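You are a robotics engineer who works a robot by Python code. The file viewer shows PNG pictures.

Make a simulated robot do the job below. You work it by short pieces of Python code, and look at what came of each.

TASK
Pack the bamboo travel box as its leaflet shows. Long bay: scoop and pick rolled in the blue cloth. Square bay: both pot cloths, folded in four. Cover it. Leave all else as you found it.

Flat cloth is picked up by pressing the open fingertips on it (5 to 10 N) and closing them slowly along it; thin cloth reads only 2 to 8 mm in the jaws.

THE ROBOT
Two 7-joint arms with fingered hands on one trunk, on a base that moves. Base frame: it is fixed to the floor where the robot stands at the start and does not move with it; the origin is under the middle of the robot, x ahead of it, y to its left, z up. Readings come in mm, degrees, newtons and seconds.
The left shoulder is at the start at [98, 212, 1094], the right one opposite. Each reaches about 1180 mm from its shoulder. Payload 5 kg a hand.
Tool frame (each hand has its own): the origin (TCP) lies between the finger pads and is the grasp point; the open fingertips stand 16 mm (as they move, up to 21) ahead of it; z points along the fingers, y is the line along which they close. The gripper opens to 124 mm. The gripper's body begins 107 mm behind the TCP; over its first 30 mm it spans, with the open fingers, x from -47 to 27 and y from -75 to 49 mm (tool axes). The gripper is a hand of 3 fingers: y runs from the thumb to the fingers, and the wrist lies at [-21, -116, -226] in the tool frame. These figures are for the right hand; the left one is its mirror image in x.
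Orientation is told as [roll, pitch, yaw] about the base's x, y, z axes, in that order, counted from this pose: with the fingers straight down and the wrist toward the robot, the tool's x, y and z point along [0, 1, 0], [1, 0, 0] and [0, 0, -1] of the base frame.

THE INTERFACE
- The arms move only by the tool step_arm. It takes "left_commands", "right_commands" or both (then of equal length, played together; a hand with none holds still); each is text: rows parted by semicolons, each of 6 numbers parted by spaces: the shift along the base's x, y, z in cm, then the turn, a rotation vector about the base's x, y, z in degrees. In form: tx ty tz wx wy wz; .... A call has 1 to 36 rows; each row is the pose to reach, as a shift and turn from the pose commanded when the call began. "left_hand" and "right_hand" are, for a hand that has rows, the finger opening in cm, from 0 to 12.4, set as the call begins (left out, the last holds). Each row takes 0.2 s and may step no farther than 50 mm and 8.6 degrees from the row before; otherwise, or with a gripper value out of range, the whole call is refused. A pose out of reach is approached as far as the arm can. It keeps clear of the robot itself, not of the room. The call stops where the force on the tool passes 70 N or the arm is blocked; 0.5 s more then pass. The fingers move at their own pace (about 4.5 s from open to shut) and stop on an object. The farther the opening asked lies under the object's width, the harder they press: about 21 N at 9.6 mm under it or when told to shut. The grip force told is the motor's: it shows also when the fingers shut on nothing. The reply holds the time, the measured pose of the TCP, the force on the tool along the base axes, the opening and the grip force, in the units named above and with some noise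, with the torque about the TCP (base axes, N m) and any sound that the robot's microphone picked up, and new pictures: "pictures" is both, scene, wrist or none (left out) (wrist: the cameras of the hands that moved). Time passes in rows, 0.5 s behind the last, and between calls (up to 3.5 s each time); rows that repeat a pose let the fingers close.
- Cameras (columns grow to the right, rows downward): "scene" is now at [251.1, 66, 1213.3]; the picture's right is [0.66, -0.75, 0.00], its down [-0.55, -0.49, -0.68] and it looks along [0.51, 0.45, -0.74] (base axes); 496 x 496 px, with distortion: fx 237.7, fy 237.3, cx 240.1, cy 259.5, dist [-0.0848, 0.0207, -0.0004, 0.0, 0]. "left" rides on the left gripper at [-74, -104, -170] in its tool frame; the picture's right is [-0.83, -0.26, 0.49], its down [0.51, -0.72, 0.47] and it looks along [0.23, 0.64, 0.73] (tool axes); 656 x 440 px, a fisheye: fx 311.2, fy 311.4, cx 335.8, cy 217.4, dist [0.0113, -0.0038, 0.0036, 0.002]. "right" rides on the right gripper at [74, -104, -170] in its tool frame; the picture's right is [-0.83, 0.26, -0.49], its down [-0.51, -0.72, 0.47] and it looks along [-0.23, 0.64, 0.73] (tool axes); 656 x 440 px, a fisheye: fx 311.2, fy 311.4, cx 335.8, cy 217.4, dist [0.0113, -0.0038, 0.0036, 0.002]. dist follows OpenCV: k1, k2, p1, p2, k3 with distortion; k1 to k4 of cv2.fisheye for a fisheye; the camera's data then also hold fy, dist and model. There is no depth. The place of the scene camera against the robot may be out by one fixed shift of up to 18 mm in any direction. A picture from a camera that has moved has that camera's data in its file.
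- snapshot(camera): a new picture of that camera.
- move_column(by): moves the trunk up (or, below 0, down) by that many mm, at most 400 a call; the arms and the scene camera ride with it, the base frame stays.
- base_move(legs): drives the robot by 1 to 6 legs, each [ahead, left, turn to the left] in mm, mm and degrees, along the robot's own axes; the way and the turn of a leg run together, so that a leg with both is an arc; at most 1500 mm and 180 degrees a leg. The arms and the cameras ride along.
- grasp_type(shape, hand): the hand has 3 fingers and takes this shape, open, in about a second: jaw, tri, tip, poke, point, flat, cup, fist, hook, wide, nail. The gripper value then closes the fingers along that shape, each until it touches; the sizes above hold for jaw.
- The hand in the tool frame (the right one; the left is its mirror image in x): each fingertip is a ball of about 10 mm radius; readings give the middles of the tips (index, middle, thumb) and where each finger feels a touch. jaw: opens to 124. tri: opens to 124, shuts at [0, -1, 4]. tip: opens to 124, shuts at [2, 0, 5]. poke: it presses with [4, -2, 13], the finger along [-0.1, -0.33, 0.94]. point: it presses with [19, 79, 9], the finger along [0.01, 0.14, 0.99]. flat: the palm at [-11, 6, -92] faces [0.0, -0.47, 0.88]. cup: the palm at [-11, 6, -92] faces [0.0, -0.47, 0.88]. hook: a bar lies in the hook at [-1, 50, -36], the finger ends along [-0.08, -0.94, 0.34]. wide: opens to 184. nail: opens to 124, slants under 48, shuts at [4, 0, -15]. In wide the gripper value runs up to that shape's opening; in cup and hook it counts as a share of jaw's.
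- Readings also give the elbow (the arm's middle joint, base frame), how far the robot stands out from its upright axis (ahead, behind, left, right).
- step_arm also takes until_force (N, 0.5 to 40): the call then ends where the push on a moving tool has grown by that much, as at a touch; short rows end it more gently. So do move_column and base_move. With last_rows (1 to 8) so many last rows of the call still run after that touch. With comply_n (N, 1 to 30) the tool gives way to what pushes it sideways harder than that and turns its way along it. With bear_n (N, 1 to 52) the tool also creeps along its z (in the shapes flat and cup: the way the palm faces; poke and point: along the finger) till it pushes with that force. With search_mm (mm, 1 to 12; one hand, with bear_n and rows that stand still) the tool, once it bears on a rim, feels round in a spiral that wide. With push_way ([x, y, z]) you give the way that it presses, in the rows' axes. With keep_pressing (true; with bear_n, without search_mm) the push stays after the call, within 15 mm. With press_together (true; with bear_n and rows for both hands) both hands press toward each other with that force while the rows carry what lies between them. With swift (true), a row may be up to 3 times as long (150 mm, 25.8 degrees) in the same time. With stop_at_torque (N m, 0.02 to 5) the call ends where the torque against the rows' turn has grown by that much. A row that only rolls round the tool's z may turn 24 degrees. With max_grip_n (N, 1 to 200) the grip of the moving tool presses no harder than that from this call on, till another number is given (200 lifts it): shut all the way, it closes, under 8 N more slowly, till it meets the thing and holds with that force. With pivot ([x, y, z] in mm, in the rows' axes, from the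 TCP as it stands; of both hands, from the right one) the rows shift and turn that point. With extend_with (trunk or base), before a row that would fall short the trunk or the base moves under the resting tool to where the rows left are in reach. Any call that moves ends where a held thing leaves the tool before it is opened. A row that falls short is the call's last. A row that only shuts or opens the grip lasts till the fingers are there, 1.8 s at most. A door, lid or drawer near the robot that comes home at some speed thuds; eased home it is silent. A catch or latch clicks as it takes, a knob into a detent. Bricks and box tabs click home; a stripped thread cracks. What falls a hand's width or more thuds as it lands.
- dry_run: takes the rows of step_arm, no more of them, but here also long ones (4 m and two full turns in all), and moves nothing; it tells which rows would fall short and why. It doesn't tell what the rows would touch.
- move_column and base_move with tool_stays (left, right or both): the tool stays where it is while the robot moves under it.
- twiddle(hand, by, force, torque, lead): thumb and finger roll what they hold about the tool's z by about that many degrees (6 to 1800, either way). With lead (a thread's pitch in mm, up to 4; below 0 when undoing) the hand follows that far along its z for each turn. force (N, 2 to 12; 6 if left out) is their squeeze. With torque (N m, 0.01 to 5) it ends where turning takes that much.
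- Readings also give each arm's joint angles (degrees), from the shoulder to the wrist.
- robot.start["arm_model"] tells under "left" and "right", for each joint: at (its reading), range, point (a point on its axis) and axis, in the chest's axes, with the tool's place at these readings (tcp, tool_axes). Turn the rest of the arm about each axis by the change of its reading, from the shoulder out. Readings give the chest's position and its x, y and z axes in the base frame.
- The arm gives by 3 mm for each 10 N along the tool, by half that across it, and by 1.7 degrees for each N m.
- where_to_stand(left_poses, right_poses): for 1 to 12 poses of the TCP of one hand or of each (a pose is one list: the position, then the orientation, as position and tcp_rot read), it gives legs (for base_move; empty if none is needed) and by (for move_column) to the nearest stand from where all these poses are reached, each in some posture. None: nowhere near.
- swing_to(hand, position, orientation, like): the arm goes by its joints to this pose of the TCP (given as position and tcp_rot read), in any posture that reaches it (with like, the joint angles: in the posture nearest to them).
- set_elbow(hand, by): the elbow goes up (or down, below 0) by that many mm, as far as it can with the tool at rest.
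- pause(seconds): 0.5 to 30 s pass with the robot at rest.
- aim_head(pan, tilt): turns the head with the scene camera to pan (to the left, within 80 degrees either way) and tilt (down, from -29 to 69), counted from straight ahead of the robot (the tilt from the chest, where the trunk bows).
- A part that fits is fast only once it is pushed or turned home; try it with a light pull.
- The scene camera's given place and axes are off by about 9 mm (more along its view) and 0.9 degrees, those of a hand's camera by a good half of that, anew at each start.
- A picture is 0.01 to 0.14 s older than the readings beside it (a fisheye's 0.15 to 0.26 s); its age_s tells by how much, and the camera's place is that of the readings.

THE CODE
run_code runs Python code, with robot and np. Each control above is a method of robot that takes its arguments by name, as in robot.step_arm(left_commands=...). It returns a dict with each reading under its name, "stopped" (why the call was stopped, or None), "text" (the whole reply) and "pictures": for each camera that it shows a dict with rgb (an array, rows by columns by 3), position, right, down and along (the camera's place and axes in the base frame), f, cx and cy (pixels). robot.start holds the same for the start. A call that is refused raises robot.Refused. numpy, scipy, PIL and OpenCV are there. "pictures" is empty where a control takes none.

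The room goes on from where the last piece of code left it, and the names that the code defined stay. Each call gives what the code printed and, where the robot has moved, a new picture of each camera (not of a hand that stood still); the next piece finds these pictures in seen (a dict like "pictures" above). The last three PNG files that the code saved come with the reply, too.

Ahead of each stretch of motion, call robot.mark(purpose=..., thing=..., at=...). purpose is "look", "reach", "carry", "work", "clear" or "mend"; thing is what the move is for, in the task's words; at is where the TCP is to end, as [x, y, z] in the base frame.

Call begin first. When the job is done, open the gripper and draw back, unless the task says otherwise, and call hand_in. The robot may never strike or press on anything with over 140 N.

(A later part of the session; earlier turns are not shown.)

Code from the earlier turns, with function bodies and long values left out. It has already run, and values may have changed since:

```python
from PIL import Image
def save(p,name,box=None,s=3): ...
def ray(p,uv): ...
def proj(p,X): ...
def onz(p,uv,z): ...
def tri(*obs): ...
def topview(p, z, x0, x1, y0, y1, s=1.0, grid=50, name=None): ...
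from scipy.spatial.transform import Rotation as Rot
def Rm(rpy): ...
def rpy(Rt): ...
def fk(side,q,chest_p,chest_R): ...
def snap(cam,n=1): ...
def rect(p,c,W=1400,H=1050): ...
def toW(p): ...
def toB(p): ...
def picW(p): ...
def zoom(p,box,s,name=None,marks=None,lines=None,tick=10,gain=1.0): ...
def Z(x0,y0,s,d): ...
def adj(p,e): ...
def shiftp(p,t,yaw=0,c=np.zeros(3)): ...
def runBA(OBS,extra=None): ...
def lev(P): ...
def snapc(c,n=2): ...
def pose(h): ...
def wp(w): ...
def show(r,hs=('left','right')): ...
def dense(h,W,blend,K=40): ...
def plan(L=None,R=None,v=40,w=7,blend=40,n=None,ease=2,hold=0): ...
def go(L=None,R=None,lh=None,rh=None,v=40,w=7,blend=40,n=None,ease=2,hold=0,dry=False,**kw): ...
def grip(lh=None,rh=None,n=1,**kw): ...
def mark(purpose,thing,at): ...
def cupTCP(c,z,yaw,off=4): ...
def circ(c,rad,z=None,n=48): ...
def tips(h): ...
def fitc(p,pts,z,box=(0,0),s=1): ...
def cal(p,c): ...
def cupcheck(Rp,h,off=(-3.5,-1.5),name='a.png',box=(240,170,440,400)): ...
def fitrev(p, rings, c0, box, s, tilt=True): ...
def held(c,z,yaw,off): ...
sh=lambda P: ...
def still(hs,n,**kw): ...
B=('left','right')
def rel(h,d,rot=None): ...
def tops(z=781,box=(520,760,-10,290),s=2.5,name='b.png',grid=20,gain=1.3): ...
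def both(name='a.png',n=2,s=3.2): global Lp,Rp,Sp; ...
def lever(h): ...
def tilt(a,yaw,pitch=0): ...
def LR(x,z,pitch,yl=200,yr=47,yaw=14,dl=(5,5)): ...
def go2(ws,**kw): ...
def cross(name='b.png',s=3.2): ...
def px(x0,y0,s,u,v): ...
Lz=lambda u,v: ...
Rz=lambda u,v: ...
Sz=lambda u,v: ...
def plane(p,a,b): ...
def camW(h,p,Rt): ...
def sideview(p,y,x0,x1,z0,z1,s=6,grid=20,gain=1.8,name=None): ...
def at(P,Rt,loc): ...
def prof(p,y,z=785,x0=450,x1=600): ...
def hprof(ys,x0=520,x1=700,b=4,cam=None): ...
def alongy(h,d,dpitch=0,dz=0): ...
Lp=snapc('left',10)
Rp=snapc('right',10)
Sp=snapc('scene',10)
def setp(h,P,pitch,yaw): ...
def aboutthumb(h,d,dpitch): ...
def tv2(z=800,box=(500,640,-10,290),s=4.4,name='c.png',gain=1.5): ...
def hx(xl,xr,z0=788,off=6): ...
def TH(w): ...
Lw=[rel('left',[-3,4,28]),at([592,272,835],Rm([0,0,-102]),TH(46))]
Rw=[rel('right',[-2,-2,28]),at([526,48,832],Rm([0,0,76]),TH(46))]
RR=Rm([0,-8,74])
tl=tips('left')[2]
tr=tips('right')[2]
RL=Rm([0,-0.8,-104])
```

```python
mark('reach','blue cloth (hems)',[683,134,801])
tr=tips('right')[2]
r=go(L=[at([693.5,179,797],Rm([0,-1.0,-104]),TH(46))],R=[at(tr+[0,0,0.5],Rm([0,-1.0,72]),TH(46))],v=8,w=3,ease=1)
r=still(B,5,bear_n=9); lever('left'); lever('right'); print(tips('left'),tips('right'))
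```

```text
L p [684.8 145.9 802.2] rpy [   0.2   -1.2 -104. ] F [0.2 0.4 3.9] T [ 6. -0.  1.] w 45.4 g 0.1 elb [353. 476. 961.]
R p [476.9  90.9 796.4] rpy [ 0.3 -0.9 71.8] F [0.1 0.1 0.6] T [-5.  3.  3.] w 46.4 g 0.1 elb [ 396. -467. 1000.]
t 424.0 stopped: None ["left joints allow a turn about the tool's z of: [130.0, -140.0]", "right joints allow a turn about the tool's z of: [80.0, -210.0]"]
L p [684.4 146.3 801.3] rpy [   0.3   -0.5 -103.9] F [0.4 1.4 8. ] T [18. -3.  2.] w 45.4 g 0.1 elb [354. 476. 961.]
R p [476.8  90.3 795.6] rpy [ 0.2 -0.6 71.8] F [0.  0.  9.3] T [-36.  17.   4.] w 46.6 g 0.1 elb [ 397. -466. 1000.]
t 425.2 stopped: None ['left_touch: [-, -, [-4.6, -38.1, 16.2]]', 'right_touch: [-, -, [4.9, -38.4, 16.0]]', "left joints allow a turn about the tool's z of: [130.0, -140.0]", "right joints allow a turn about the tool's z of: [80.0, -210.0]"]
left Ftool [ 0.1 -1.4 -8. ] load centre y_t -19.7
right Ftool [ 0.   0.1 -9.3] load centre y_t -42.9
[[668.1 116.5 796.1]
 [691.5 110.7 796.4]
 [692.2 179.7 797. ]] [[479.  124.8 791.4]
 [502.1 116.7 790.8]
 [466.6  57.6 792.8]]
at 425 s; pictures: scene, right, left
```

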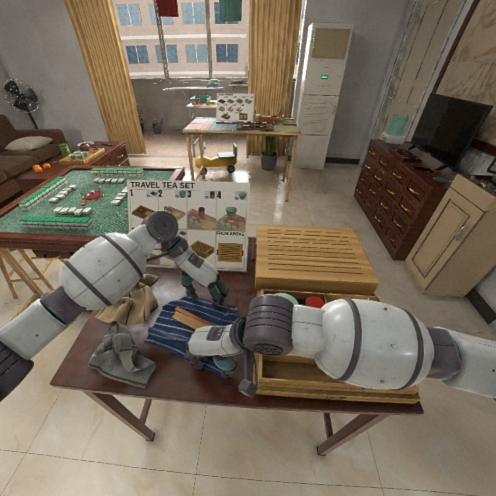

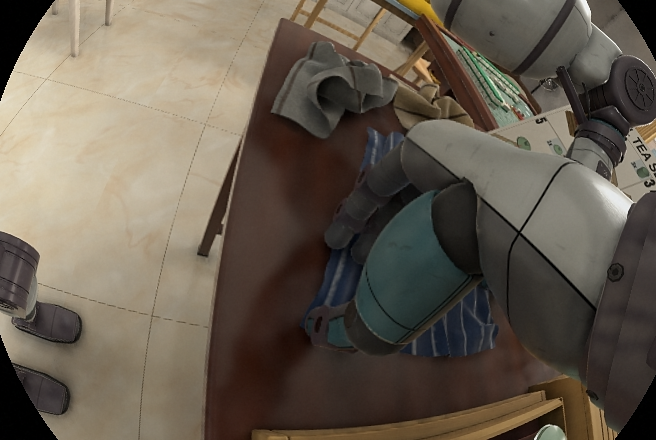

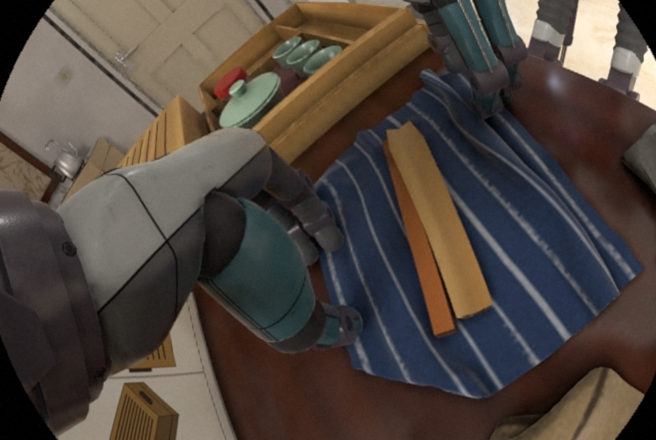

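```python
r=go(L=[alongy('left',6,0)],R=[alongy('right',13,0.4)],n=9,ease=0.5,hold=3,bear_n=9,lh=0,rh=0,max_grip_n=16)
r=go(L=[rel('left',[-4,2,20])],R=[rel('right',[-8,0,16])],v=5,ease=1,hold=1)
both(); cross()
```

```text
L p [683.1 140.7 801.7] rpy [   0.3   -0.7 -104. ] F [0.4 2.8 7.2] T [4. 4. 1.] w 0.0 g 15.8 elb [355. 473. 960.]
R p [480.5 102.8 795.6] rpy [ 0.2 -0.5 71.8] F [-1.5 -2.2  8.4] T [-12.  11.   3.] w 0.0 g 16.0 elb [ 403. -454.  996.]
t 428.0 stopped: None ['left_touch: [-, -, [-3.9, -17.8, 17.2]]', "left joints allow a turn about the tool's z of: [130.0, -130.0]", "right joints allow a turn about the tool's z of: [80.0, -210.0]"]
L p [679.9 141.5 817.9] rpy [   0.2   -1.1 -104. ] F [ 0.2  0.7 -0.5] T [-14.   7.   0.] w 0.0 g 16.3 elb [354. 478. 964.]
R p [473.4 102.8 807.5] rpy [ 0.2 -0.7 71.8] F [ 0.1  0.2 -0.2] T [-1.  1.  3.] w 0.0 g 15.5 elb [ 404. -455.  998.]
t 429.6 stopped: None ["left joints allow a turn about the tool's z of: [130.0, -130.0]", "right joints allow a turn about the tool's z of: [80.0, -210.0]"]
at 430 s; pictures: scene, right, left, a.png, b.png
```

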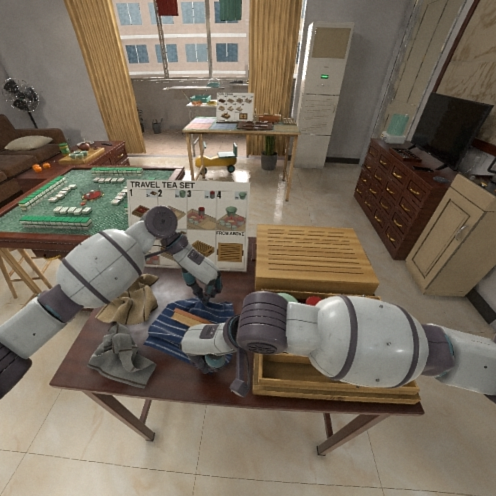

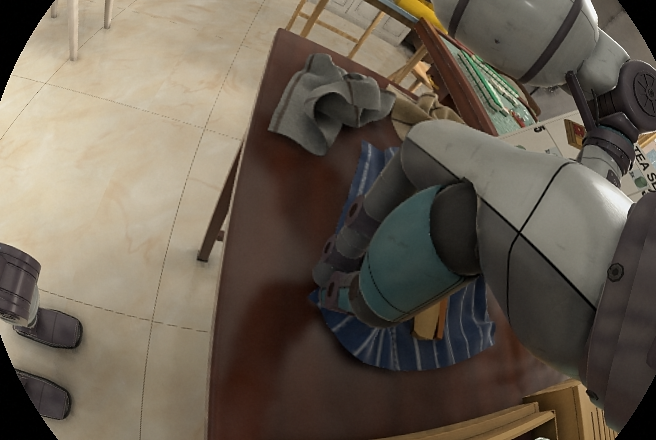

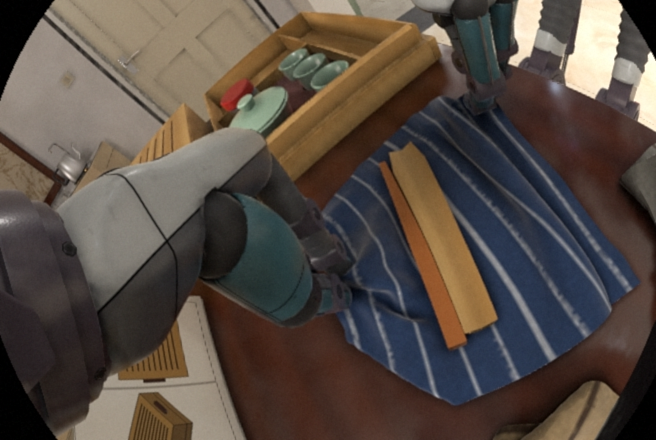

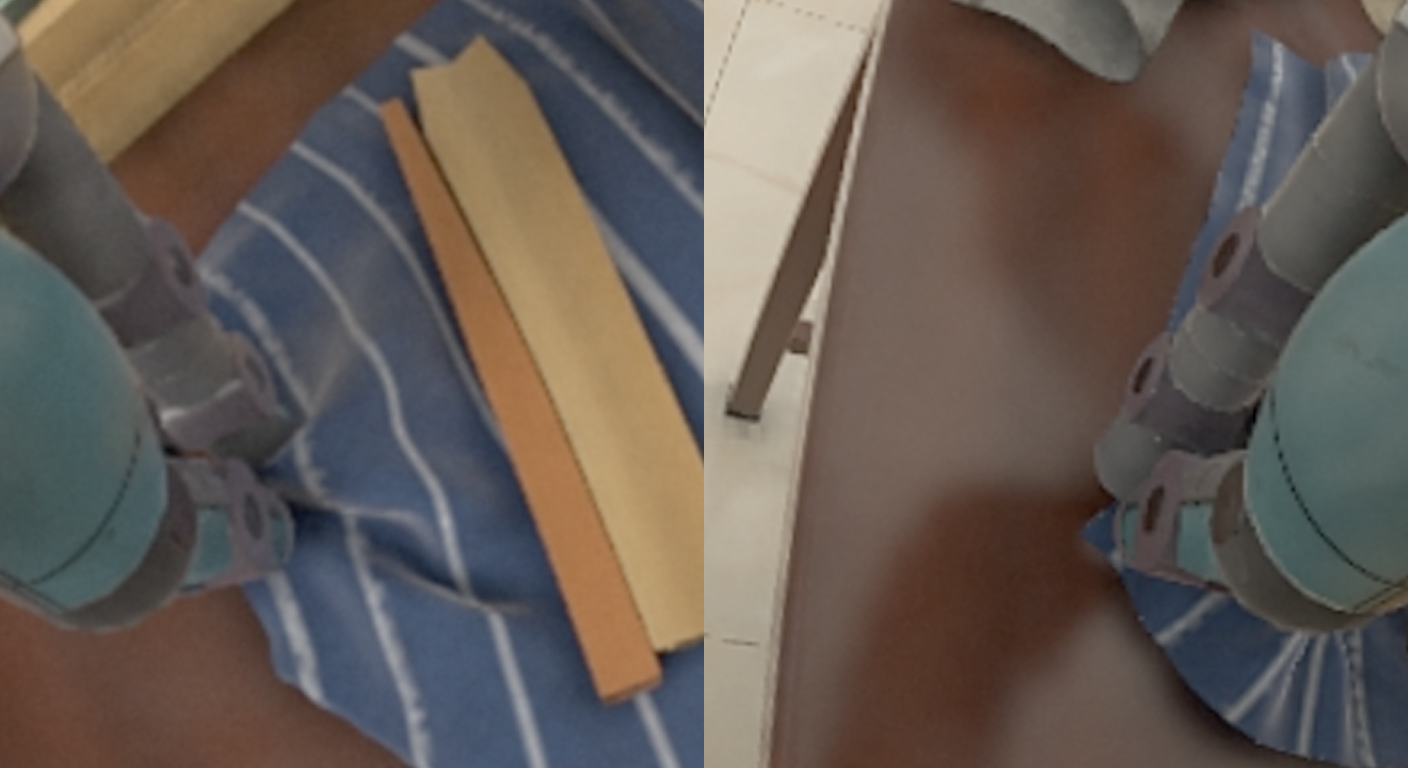

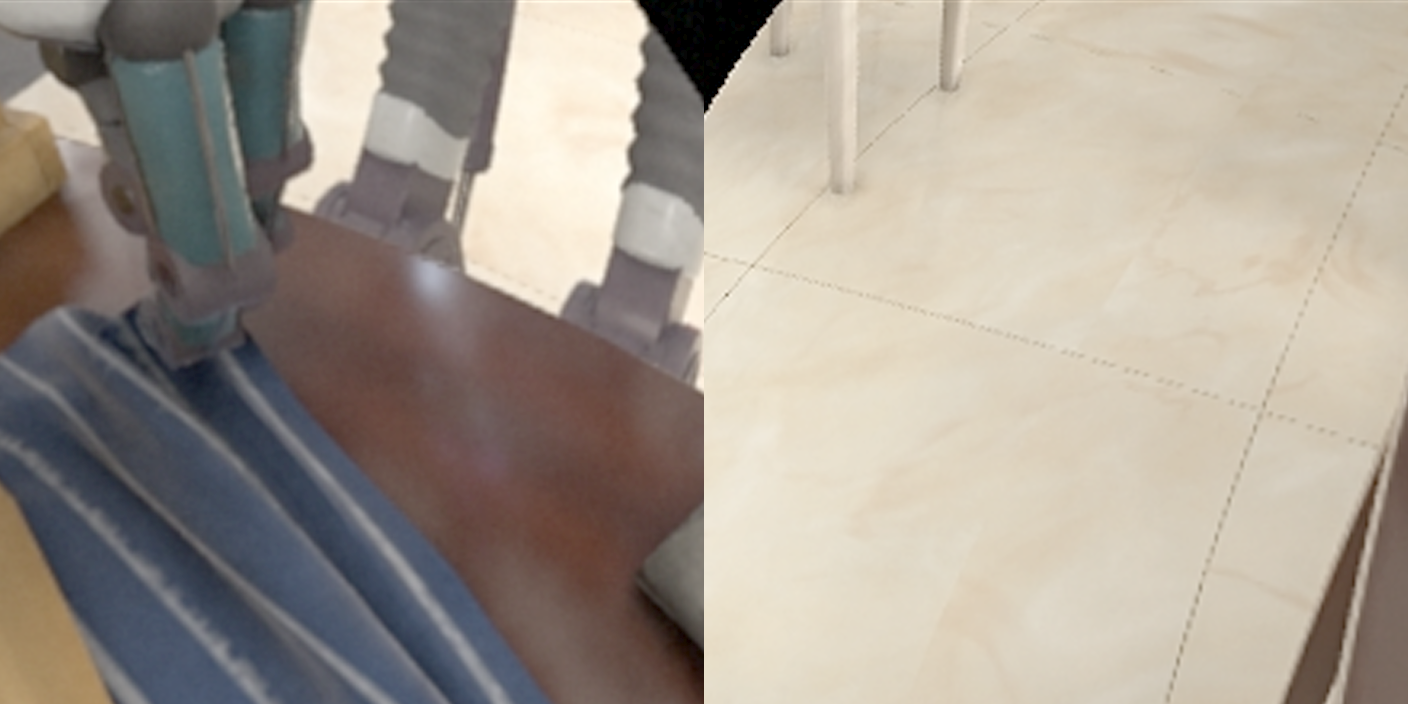

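```python
im=topview(Lp,795,440,740,0,310,3.6,grid=20)
Image.fromarray((255*(im/255.)**(1/1.5)).astype(np.uint8)).save('a.png')
print(tips('left'),tips('right'))
```

```text
[[670.4 139.5 813. ]
 [693.9 137.9 815.3]
 [684.2 153.7 813.7]] [[465.9 104.9 803. ]
 [488.6 100.3 803.5]
 [473.   91.3 804.2]]
at 430 s; pictures: a.png
```

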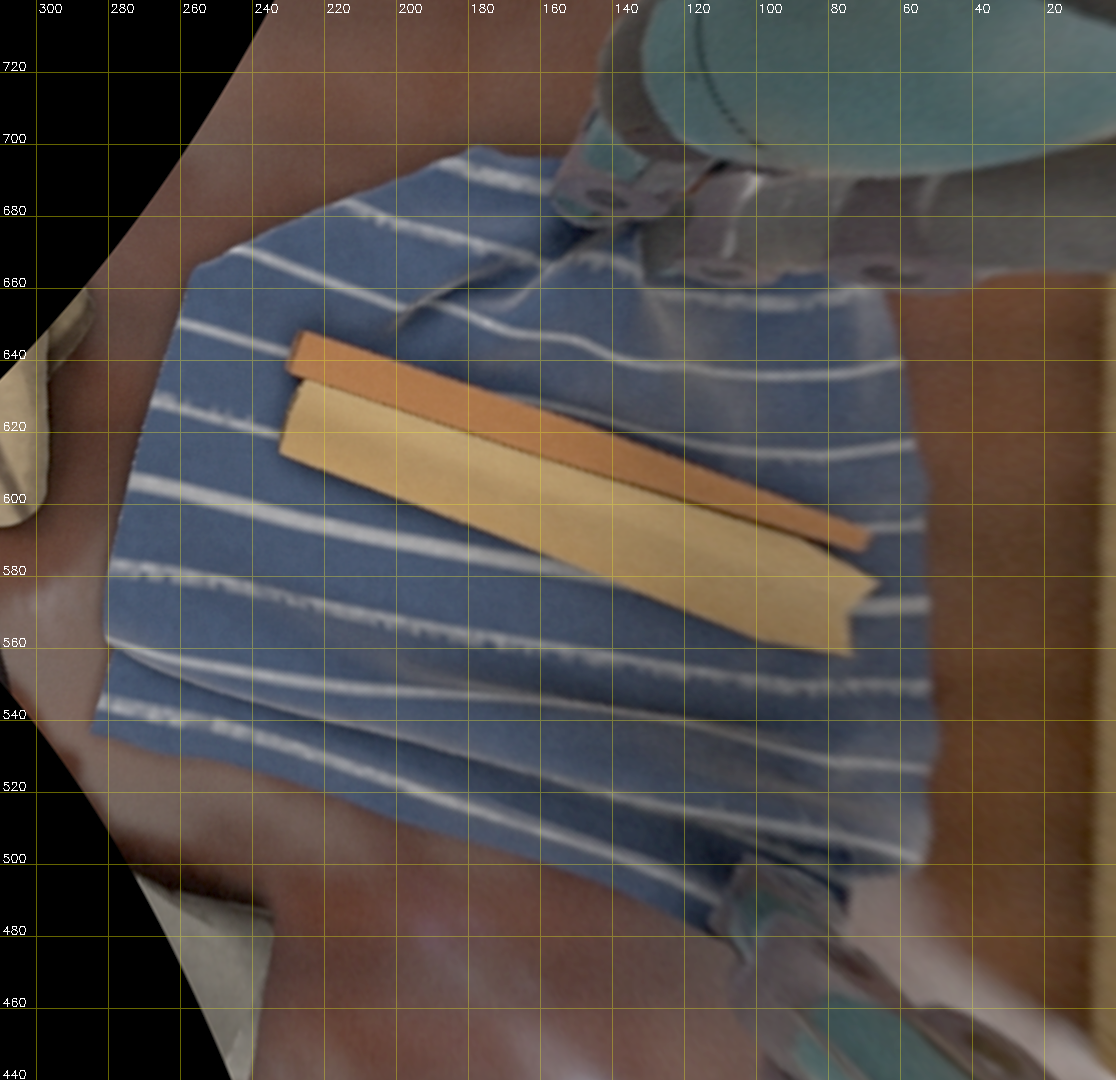

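```python
def lean(Rt,d,deg):
    d=np.array([d[0],d[1],0.]); d/=np.linalg.norm(d)
    return Rot.from_rotvec(np.radians(deg)*np.cross([0,0,1],d)).as_matrix()@Rt
m=np.array([0.942,-0.335,0]); ft=np.array([624.5,164,0])
def arc(d,z,yaw,ro): return (ft+d*m+[0,0,z],lean(Rm([0,0,yaw]),-m,ro))
Lw=[arc(40,838,-106,4),arc(0,852,-110,12),arc(-32,841,-113,22),arc(-48,819,-114,27)]
Rw=[(np.array([464,97,808.]),lean(Rm([0,0,72]),[-1,0.3],15))]
mark('work','blue cloth (roll scoop and pick)',Lw[-1][0])
go(L=Lw,R=Rw,v=12,blend=20,dry=True)
r=go(L=Lw,R=Rw,v=12,w=4,blend=20,hold=1)
both(); topview(Sp,790,440,760,0,340,3,grid=20,name='b.png');
```

```text
DRY [13, 13] every row is in reach
left fingertips at the last pose, as now bent (base frame): [[917.0, 714.0, 810.0], [917.0, 694.0, 823.0], [932.0, 703.0, 816.0]]
right fingertips at the last pose, as now bent (base frame): [[815.0, 810.0, 802.0], [815.0, 786.0, 808.0], [804.0, 801.0, 806.0]]
L p [578.7 181.1 818.6] rpy [  27.1    2.  -113.3] F [0.4 0.6 0.8] T [-5.  8. -8.] w 0.0 g 15.7 elb [200. 586. 973.]
R p [464.2  97.2 808.4] rpy [-14.8  -0.1  72.2] F [ 0.4 -0.1 -0.4] T [4. 3. 7.] w 0.0 g 16.3 elb [ 401. -442.  983.]
t 432.8 stopped: None ["left joints allow a turn about the tool's z of: [190.0, -120.0]", "right joints allow a turn about the tool's z of: [150.0, -240.0]"]
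at 433 s; pictures: scene, right, left, a.png, b.png
```

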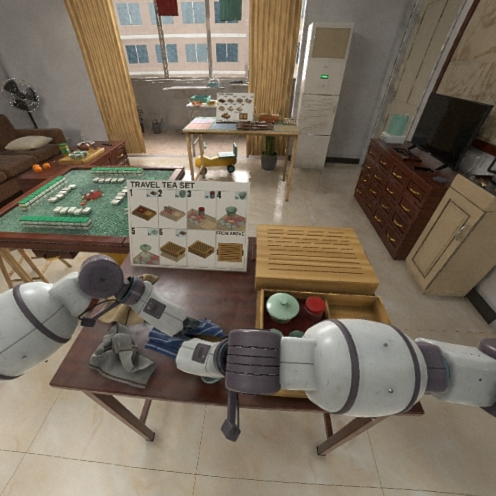

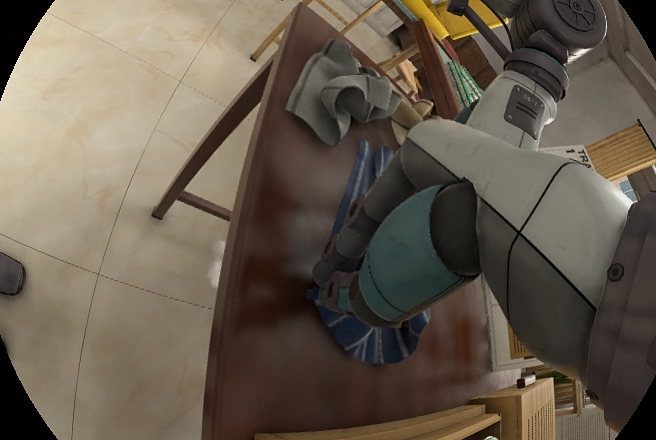

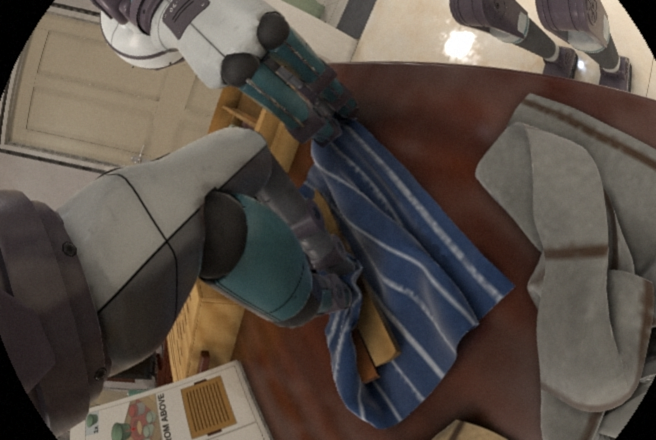

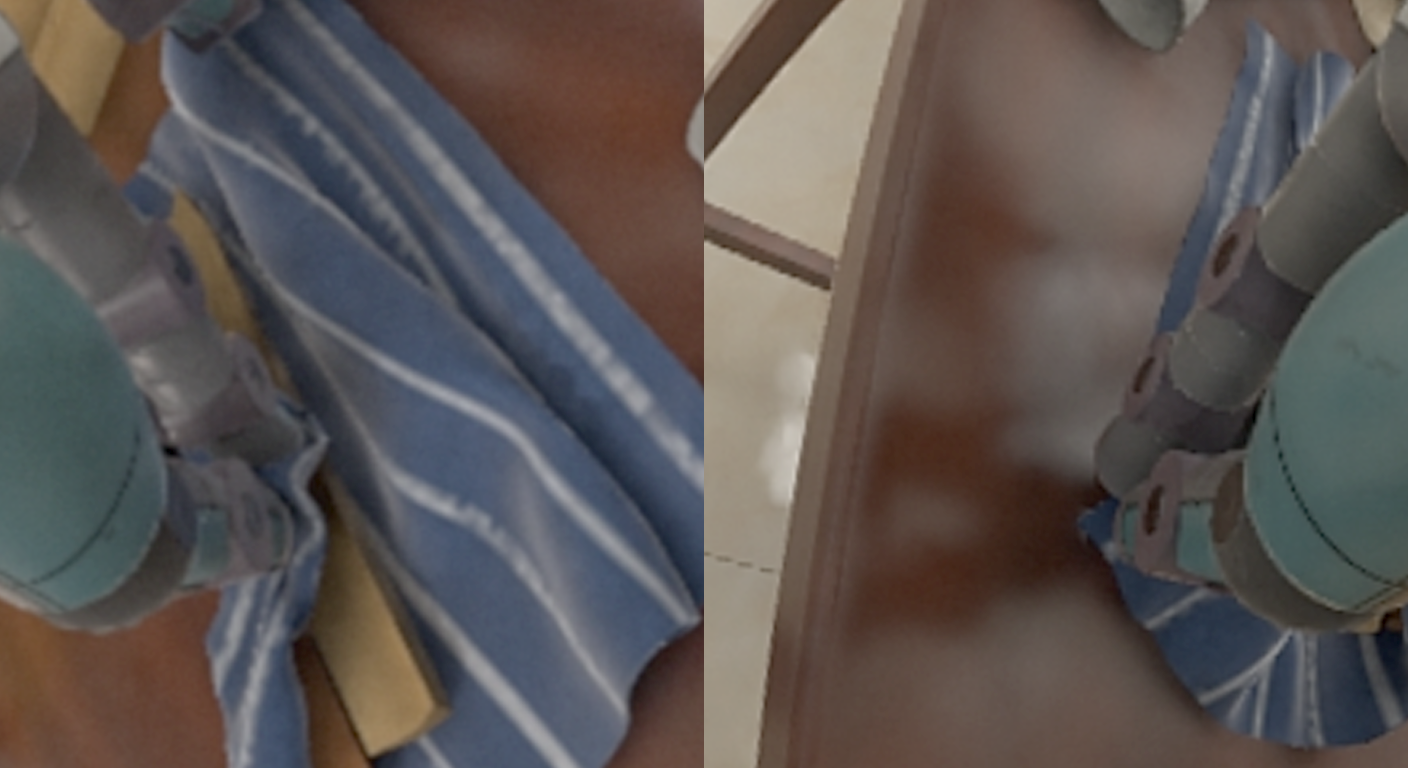

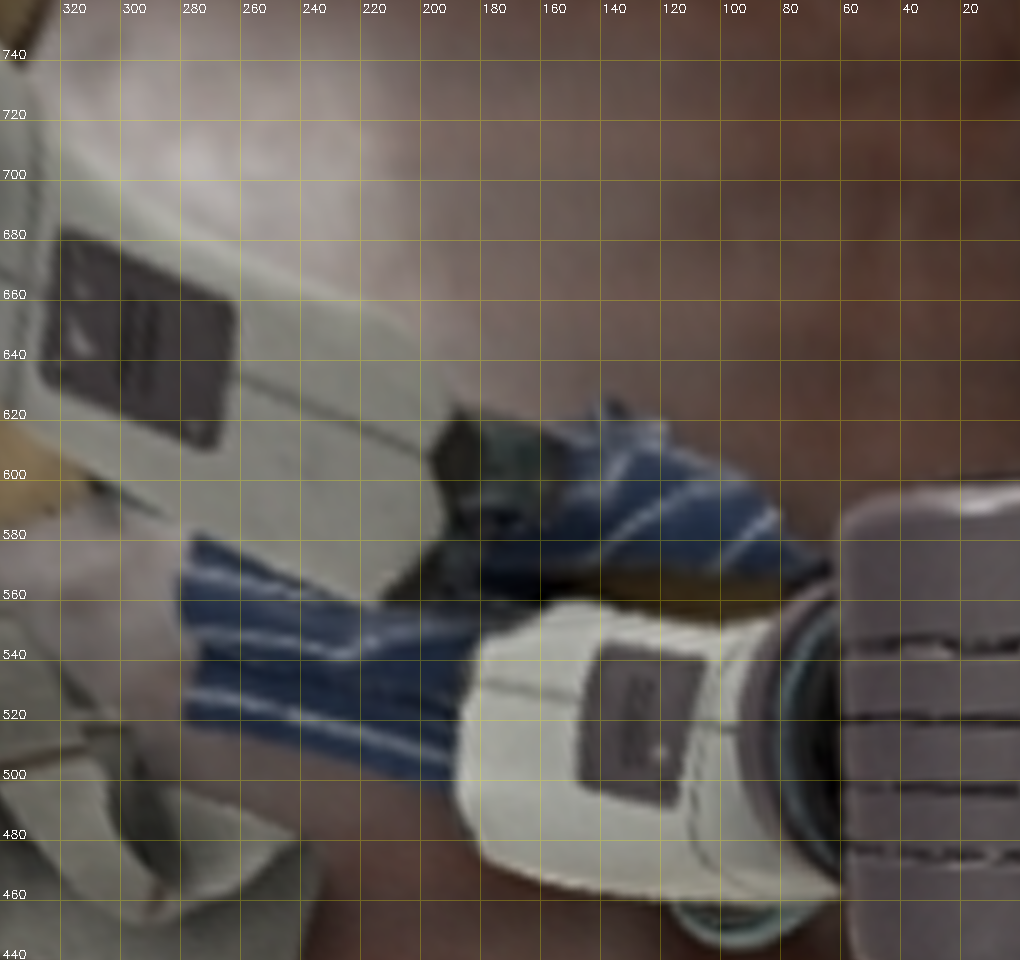

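```python
Image.fromarray(zoom(Lp,(270,150,530,440),4,tick=0,gain=1.5)).save('a.png')
im=topview(Lp,795,440,700,20,310,3.6,grid=20)
Image.fromarray((255*(im/255.)**(1/1.5)).astype(np.uint8)).save('b.png')
Image.fromarray(np.hstack([zoom(Rp,(330,280,450,380),6,tick=0,gain=1.5),zoom(Sp,(140,290,260,390),6,tick=0,gain=1.5)])).save('c.png')
print(tips('left'))
```

```text
[[572.  179.8 810.1]
 [591.5 175.4 822.8]
 [585.7 191.3 817. ]]
at 433 s; pictures: a.png, b.png, c.png
```

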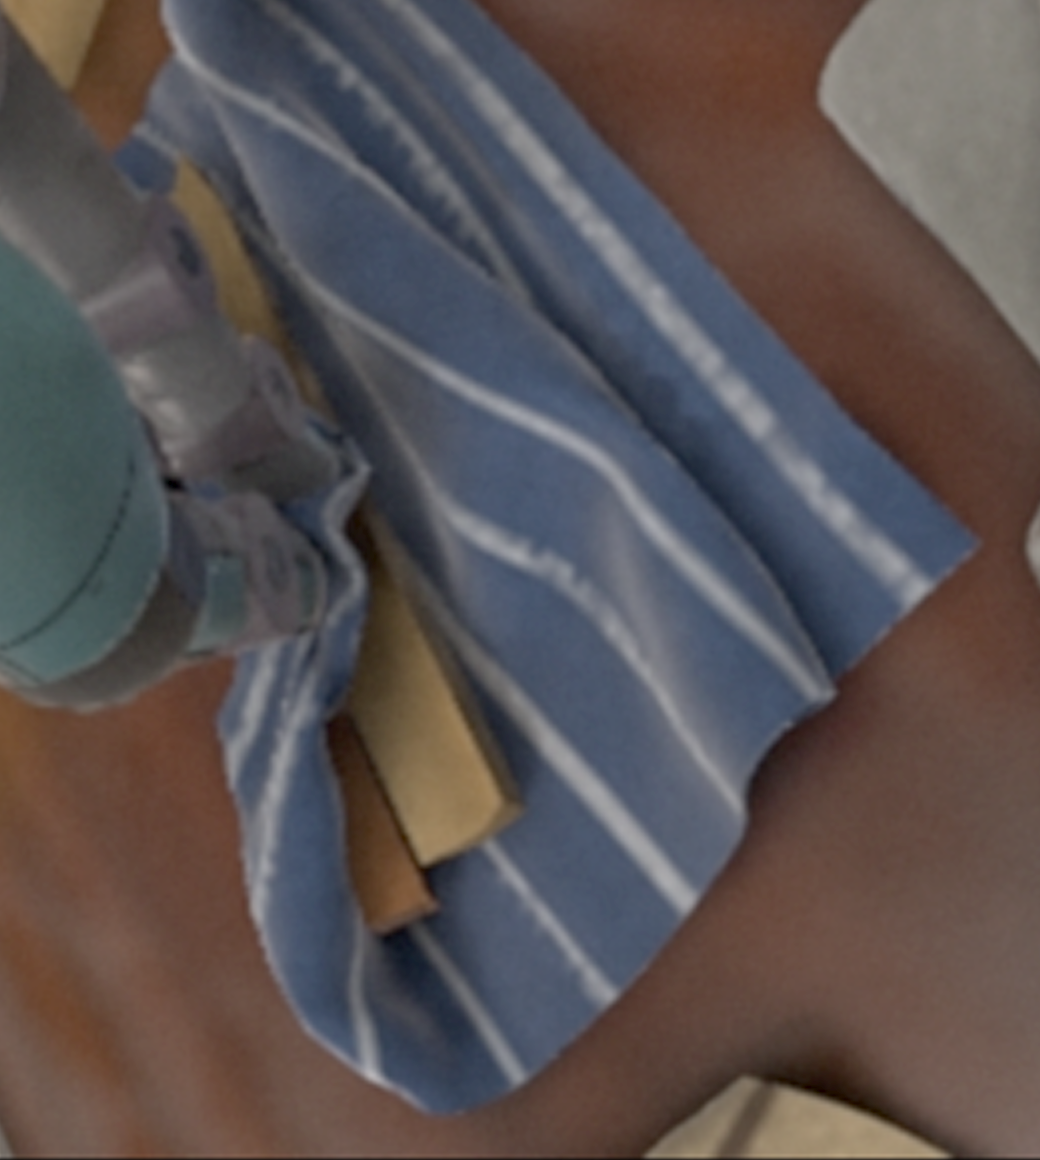

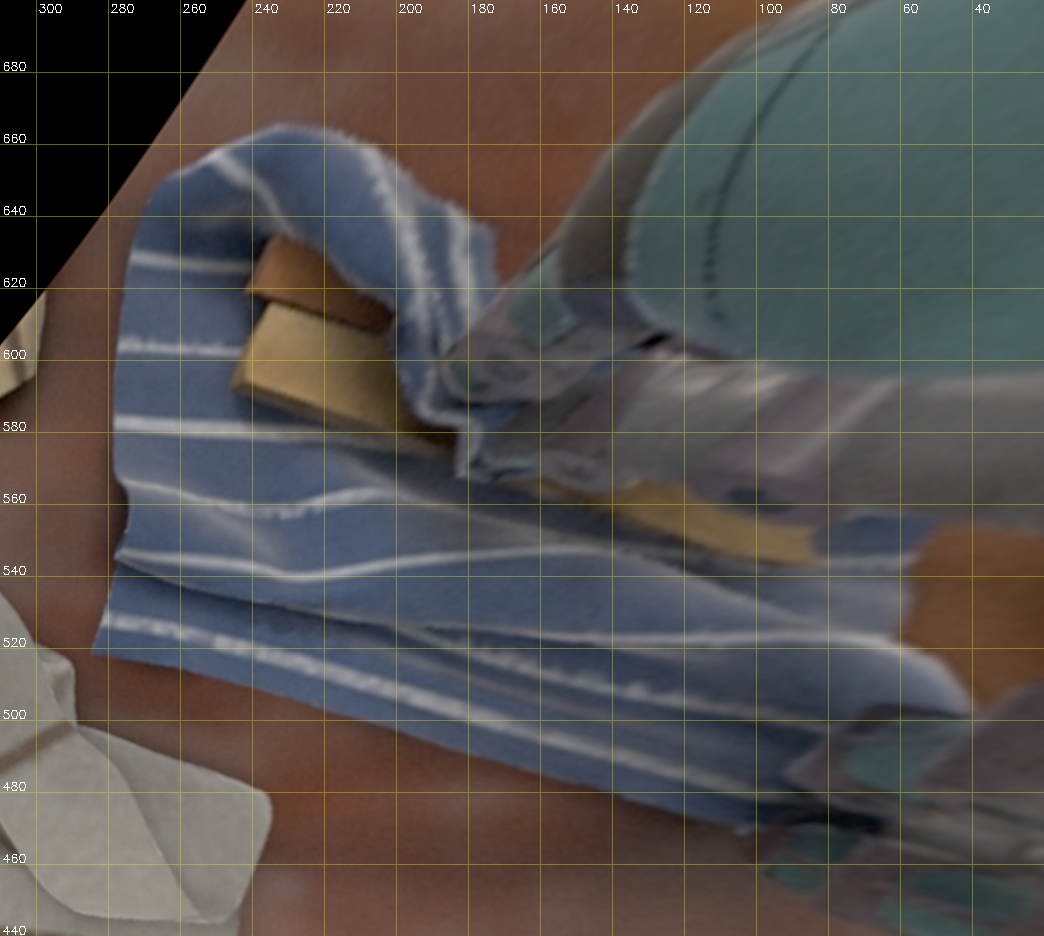

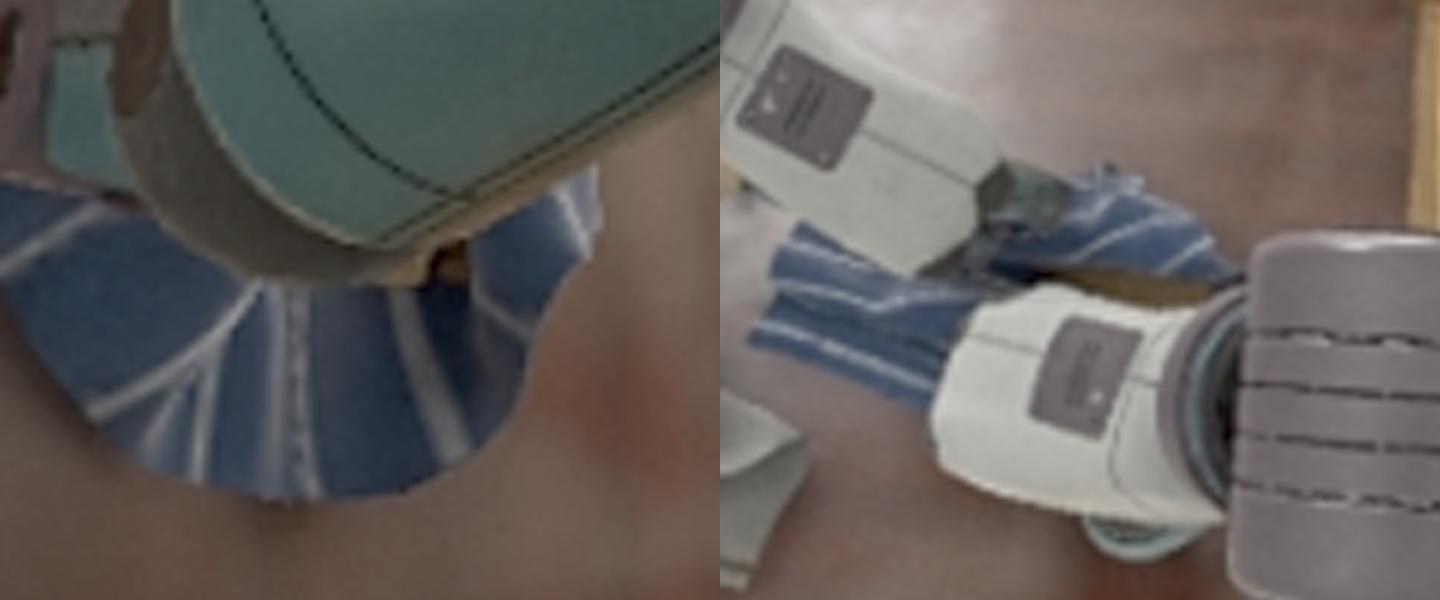

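```python
mark('work','blue cloth (roll scoop and pick)',[580,181,812])
r=still(('left',),5,bear_n=3,push_way=[0,0,-1]); print(tips('left'))
mark('clear','blue cloth',[545,235,850])
r=go(L=[rel('left',[0,0,4])],n=3,ease=0.5,lh=30,hold=1)
r=go(L=[rel('left',[-8,4,28]),at([540,262,850],Rm([0,-5,-103]),TH(46))],v=16,blend=15,lh=46,hold=1)
both(); tv2(788,(440,700,20,310),s=3.0)
topview(Sp,790,440,720,20,340,3.4,grid=20,name='b.png');
```

```text
L p [578.8 180.8 816.3] rpy [  27.1    1.9 -113.3] F [0.4 0.3 0.7] T [-0.  8. -8.] w 0.0 g 7.6 elb [199. 585. 972.]
t 434.3 stopped: None ["left joints allow a turn about the tool's z of: [190.0, -120.0]"]
[[572.1 179.5 807.8]
 [593.6 174.7 820.7]
 [586.3 191.8 813.6]]
L p [578.6 180.8 819.8] rpy [  27.1    2.  -113.3] F [0.3 0.6 0.7] T [-4.  8. -9.] w 29.2 g 0.0 elb [200. 586. 974.]
t 435.4 stopped: None ["left joints allow a turn about the tool's z of: [190.0, -120.0]"]
L p [532.3 229.2 857.8] rpy [   0.    -5.2 -103. ] F [ 0.2  0.5 -0.2] T [-10.   4.   1.] w 45.8 g 0.0 elb [ 220.  600. 1005.]
t 437.5 stopped: None ["left joints allow a turn about the tool's z of: [140.0, -140.0]"]
at 437 s; pictures: scene, left, a.png, c.png, b.png
```

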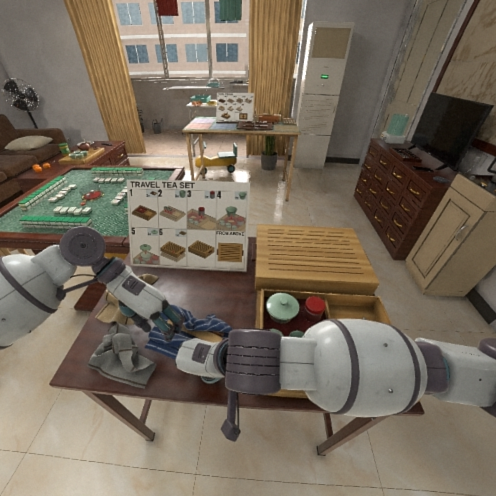

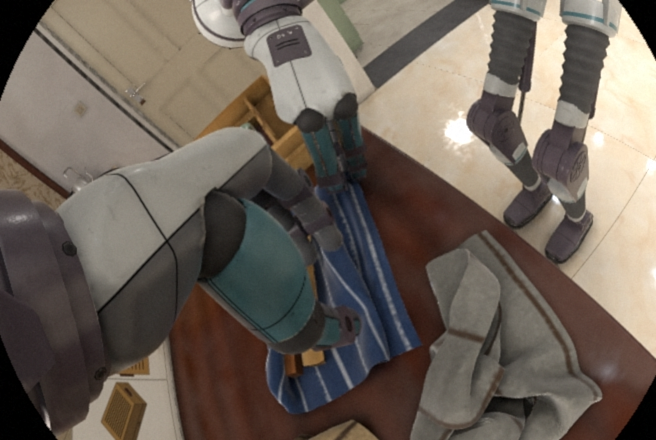

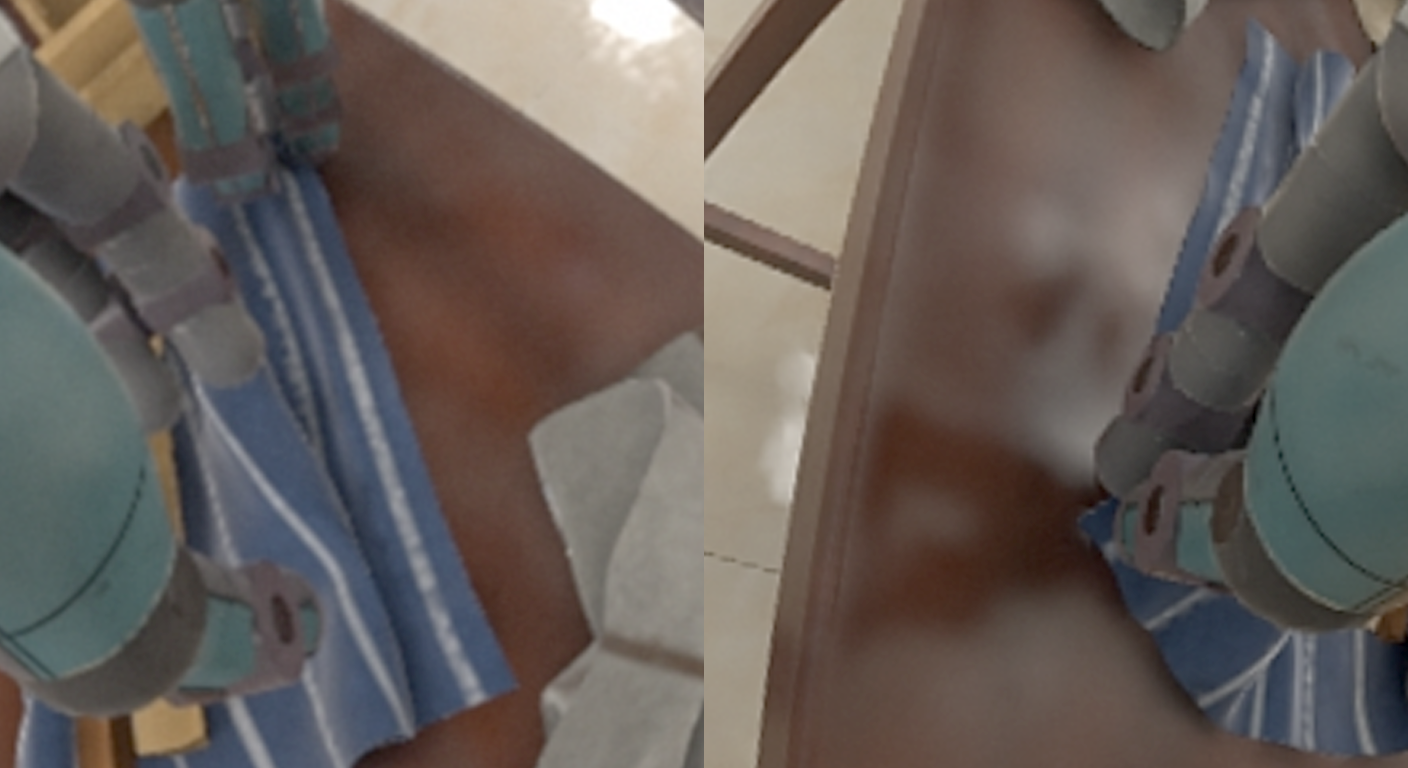

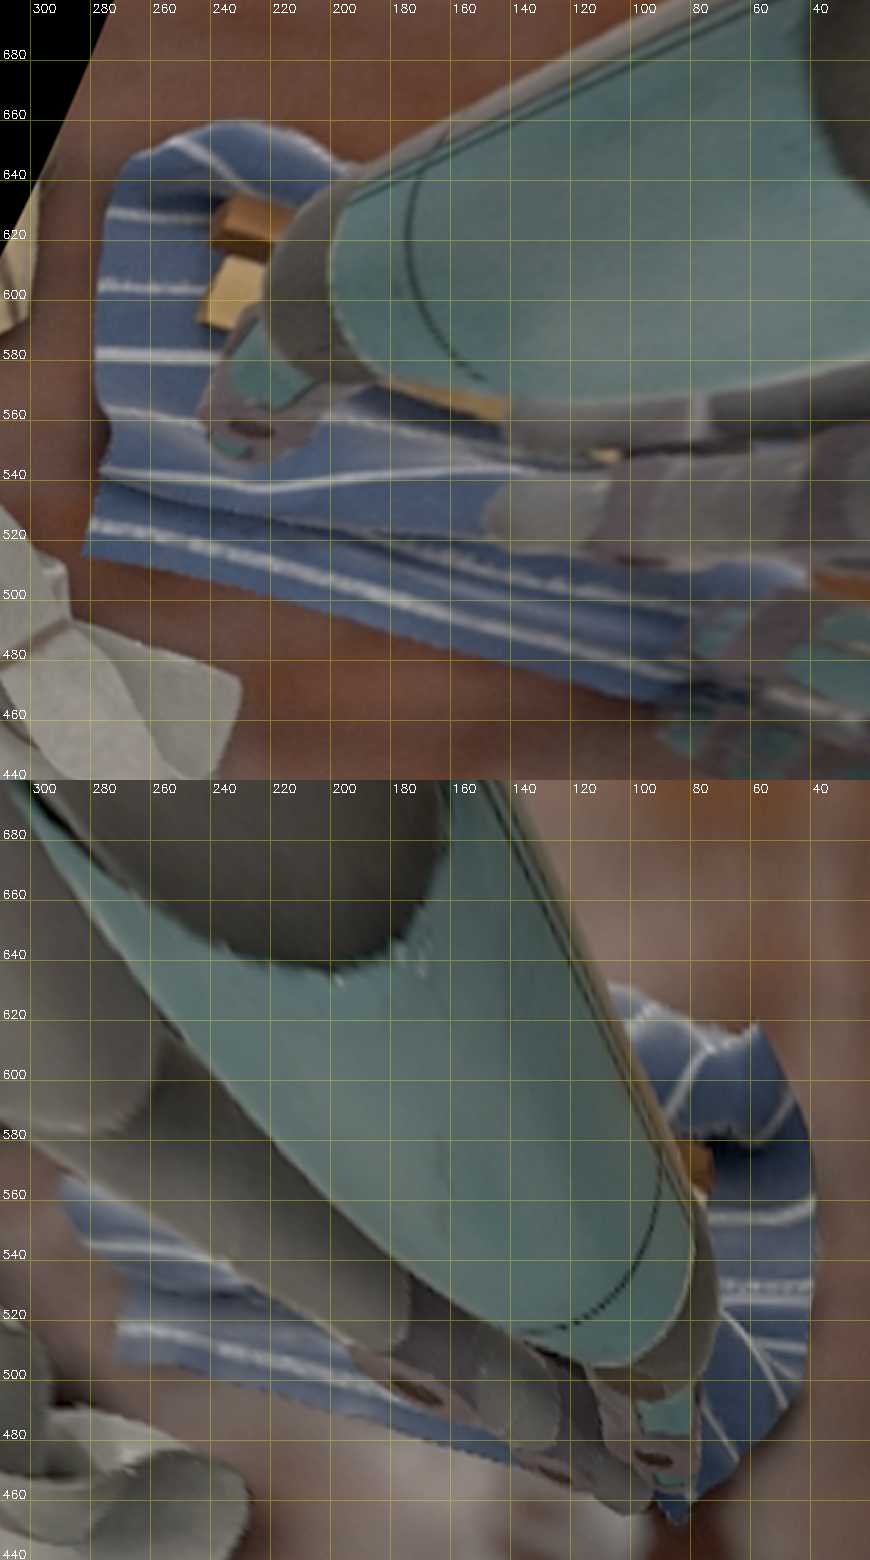

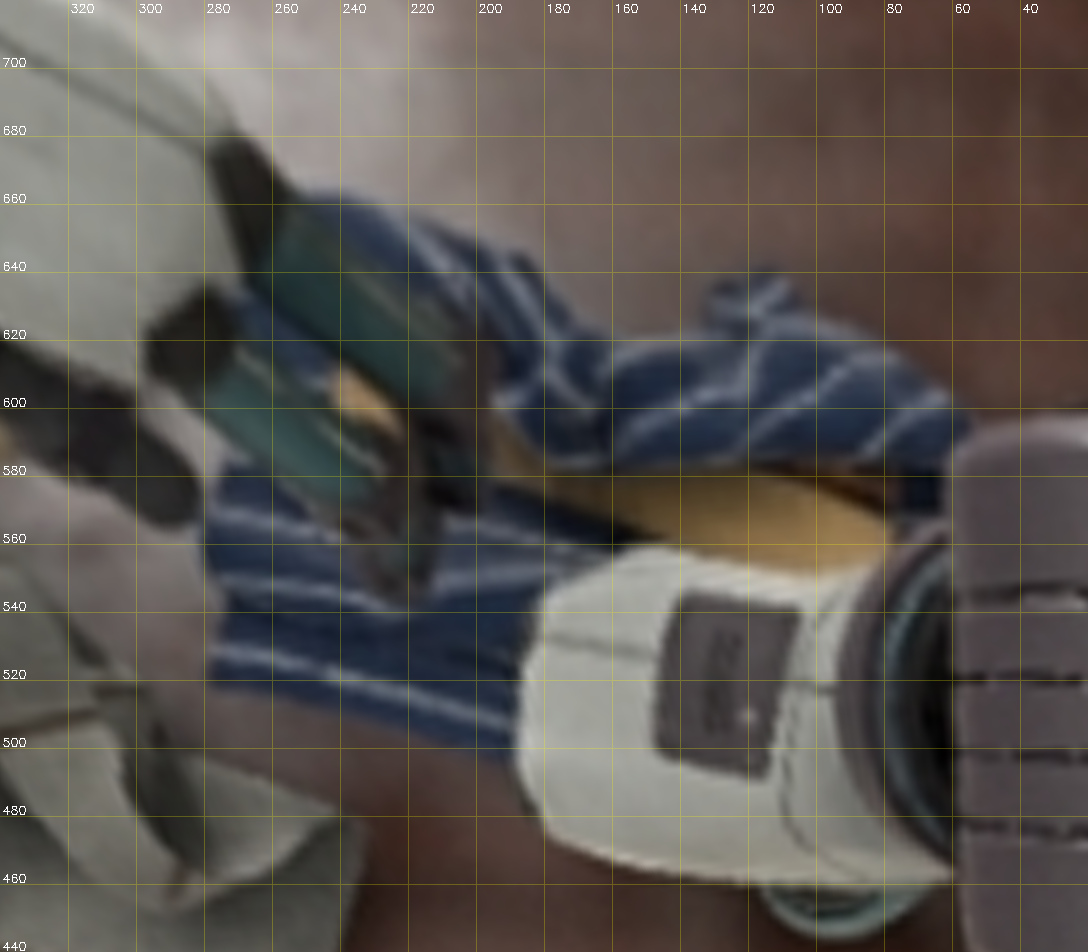

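```python
mark('reach','blue cloth (near hem corner)',[510,226,801])
RL=Rm([0,-1.2,-104.5])
r=go(L=[at([523,270,815],RL,TH(46)),at([522,270.5,797],RL,TH(46))],v=12,blend=8)
r=still(('left',),5,bear_n=9); e=lever('left'); print(tips('left'))
both(); tv2(783,(440,700,20,310),s=3.0)
```

```text
L p [513.4 237.5 801.4] rpy [  -0.3   -0.9 -104.4] F [ 0.2  0.4 -0.2] T [-8.  5.  2.] w 45.8 g 0.1 elb [203. 601. 997.]
t 439.4 stopped: None ["left joints allow a turn about the tool's z of: [140.0, -150.0]"]
L p [513.6 237.6 800.3] rpy [  -0.2   -0.4 -104.3] F [0.5 0.8 9.9] T [28. -2.  0.] w 46.4 g 0.2 elb [204. 600. 997.]
t 440.6 stopped: None ['left_touch: [-, -, [-4.7, -39.7, 16.0]]', "left joints allow a turn about the tool's z of: [140.0, -150.0]"]
left Ftool [ 0.2 -0.8 -9.9] load centre y_t -26.8
[[497.8 206.9 796.2]
 [521.4 202.5 795.5]
 [522.7 270.2 797. ]]
at 441 s; pictures: scene, left, a.png, c.png
```

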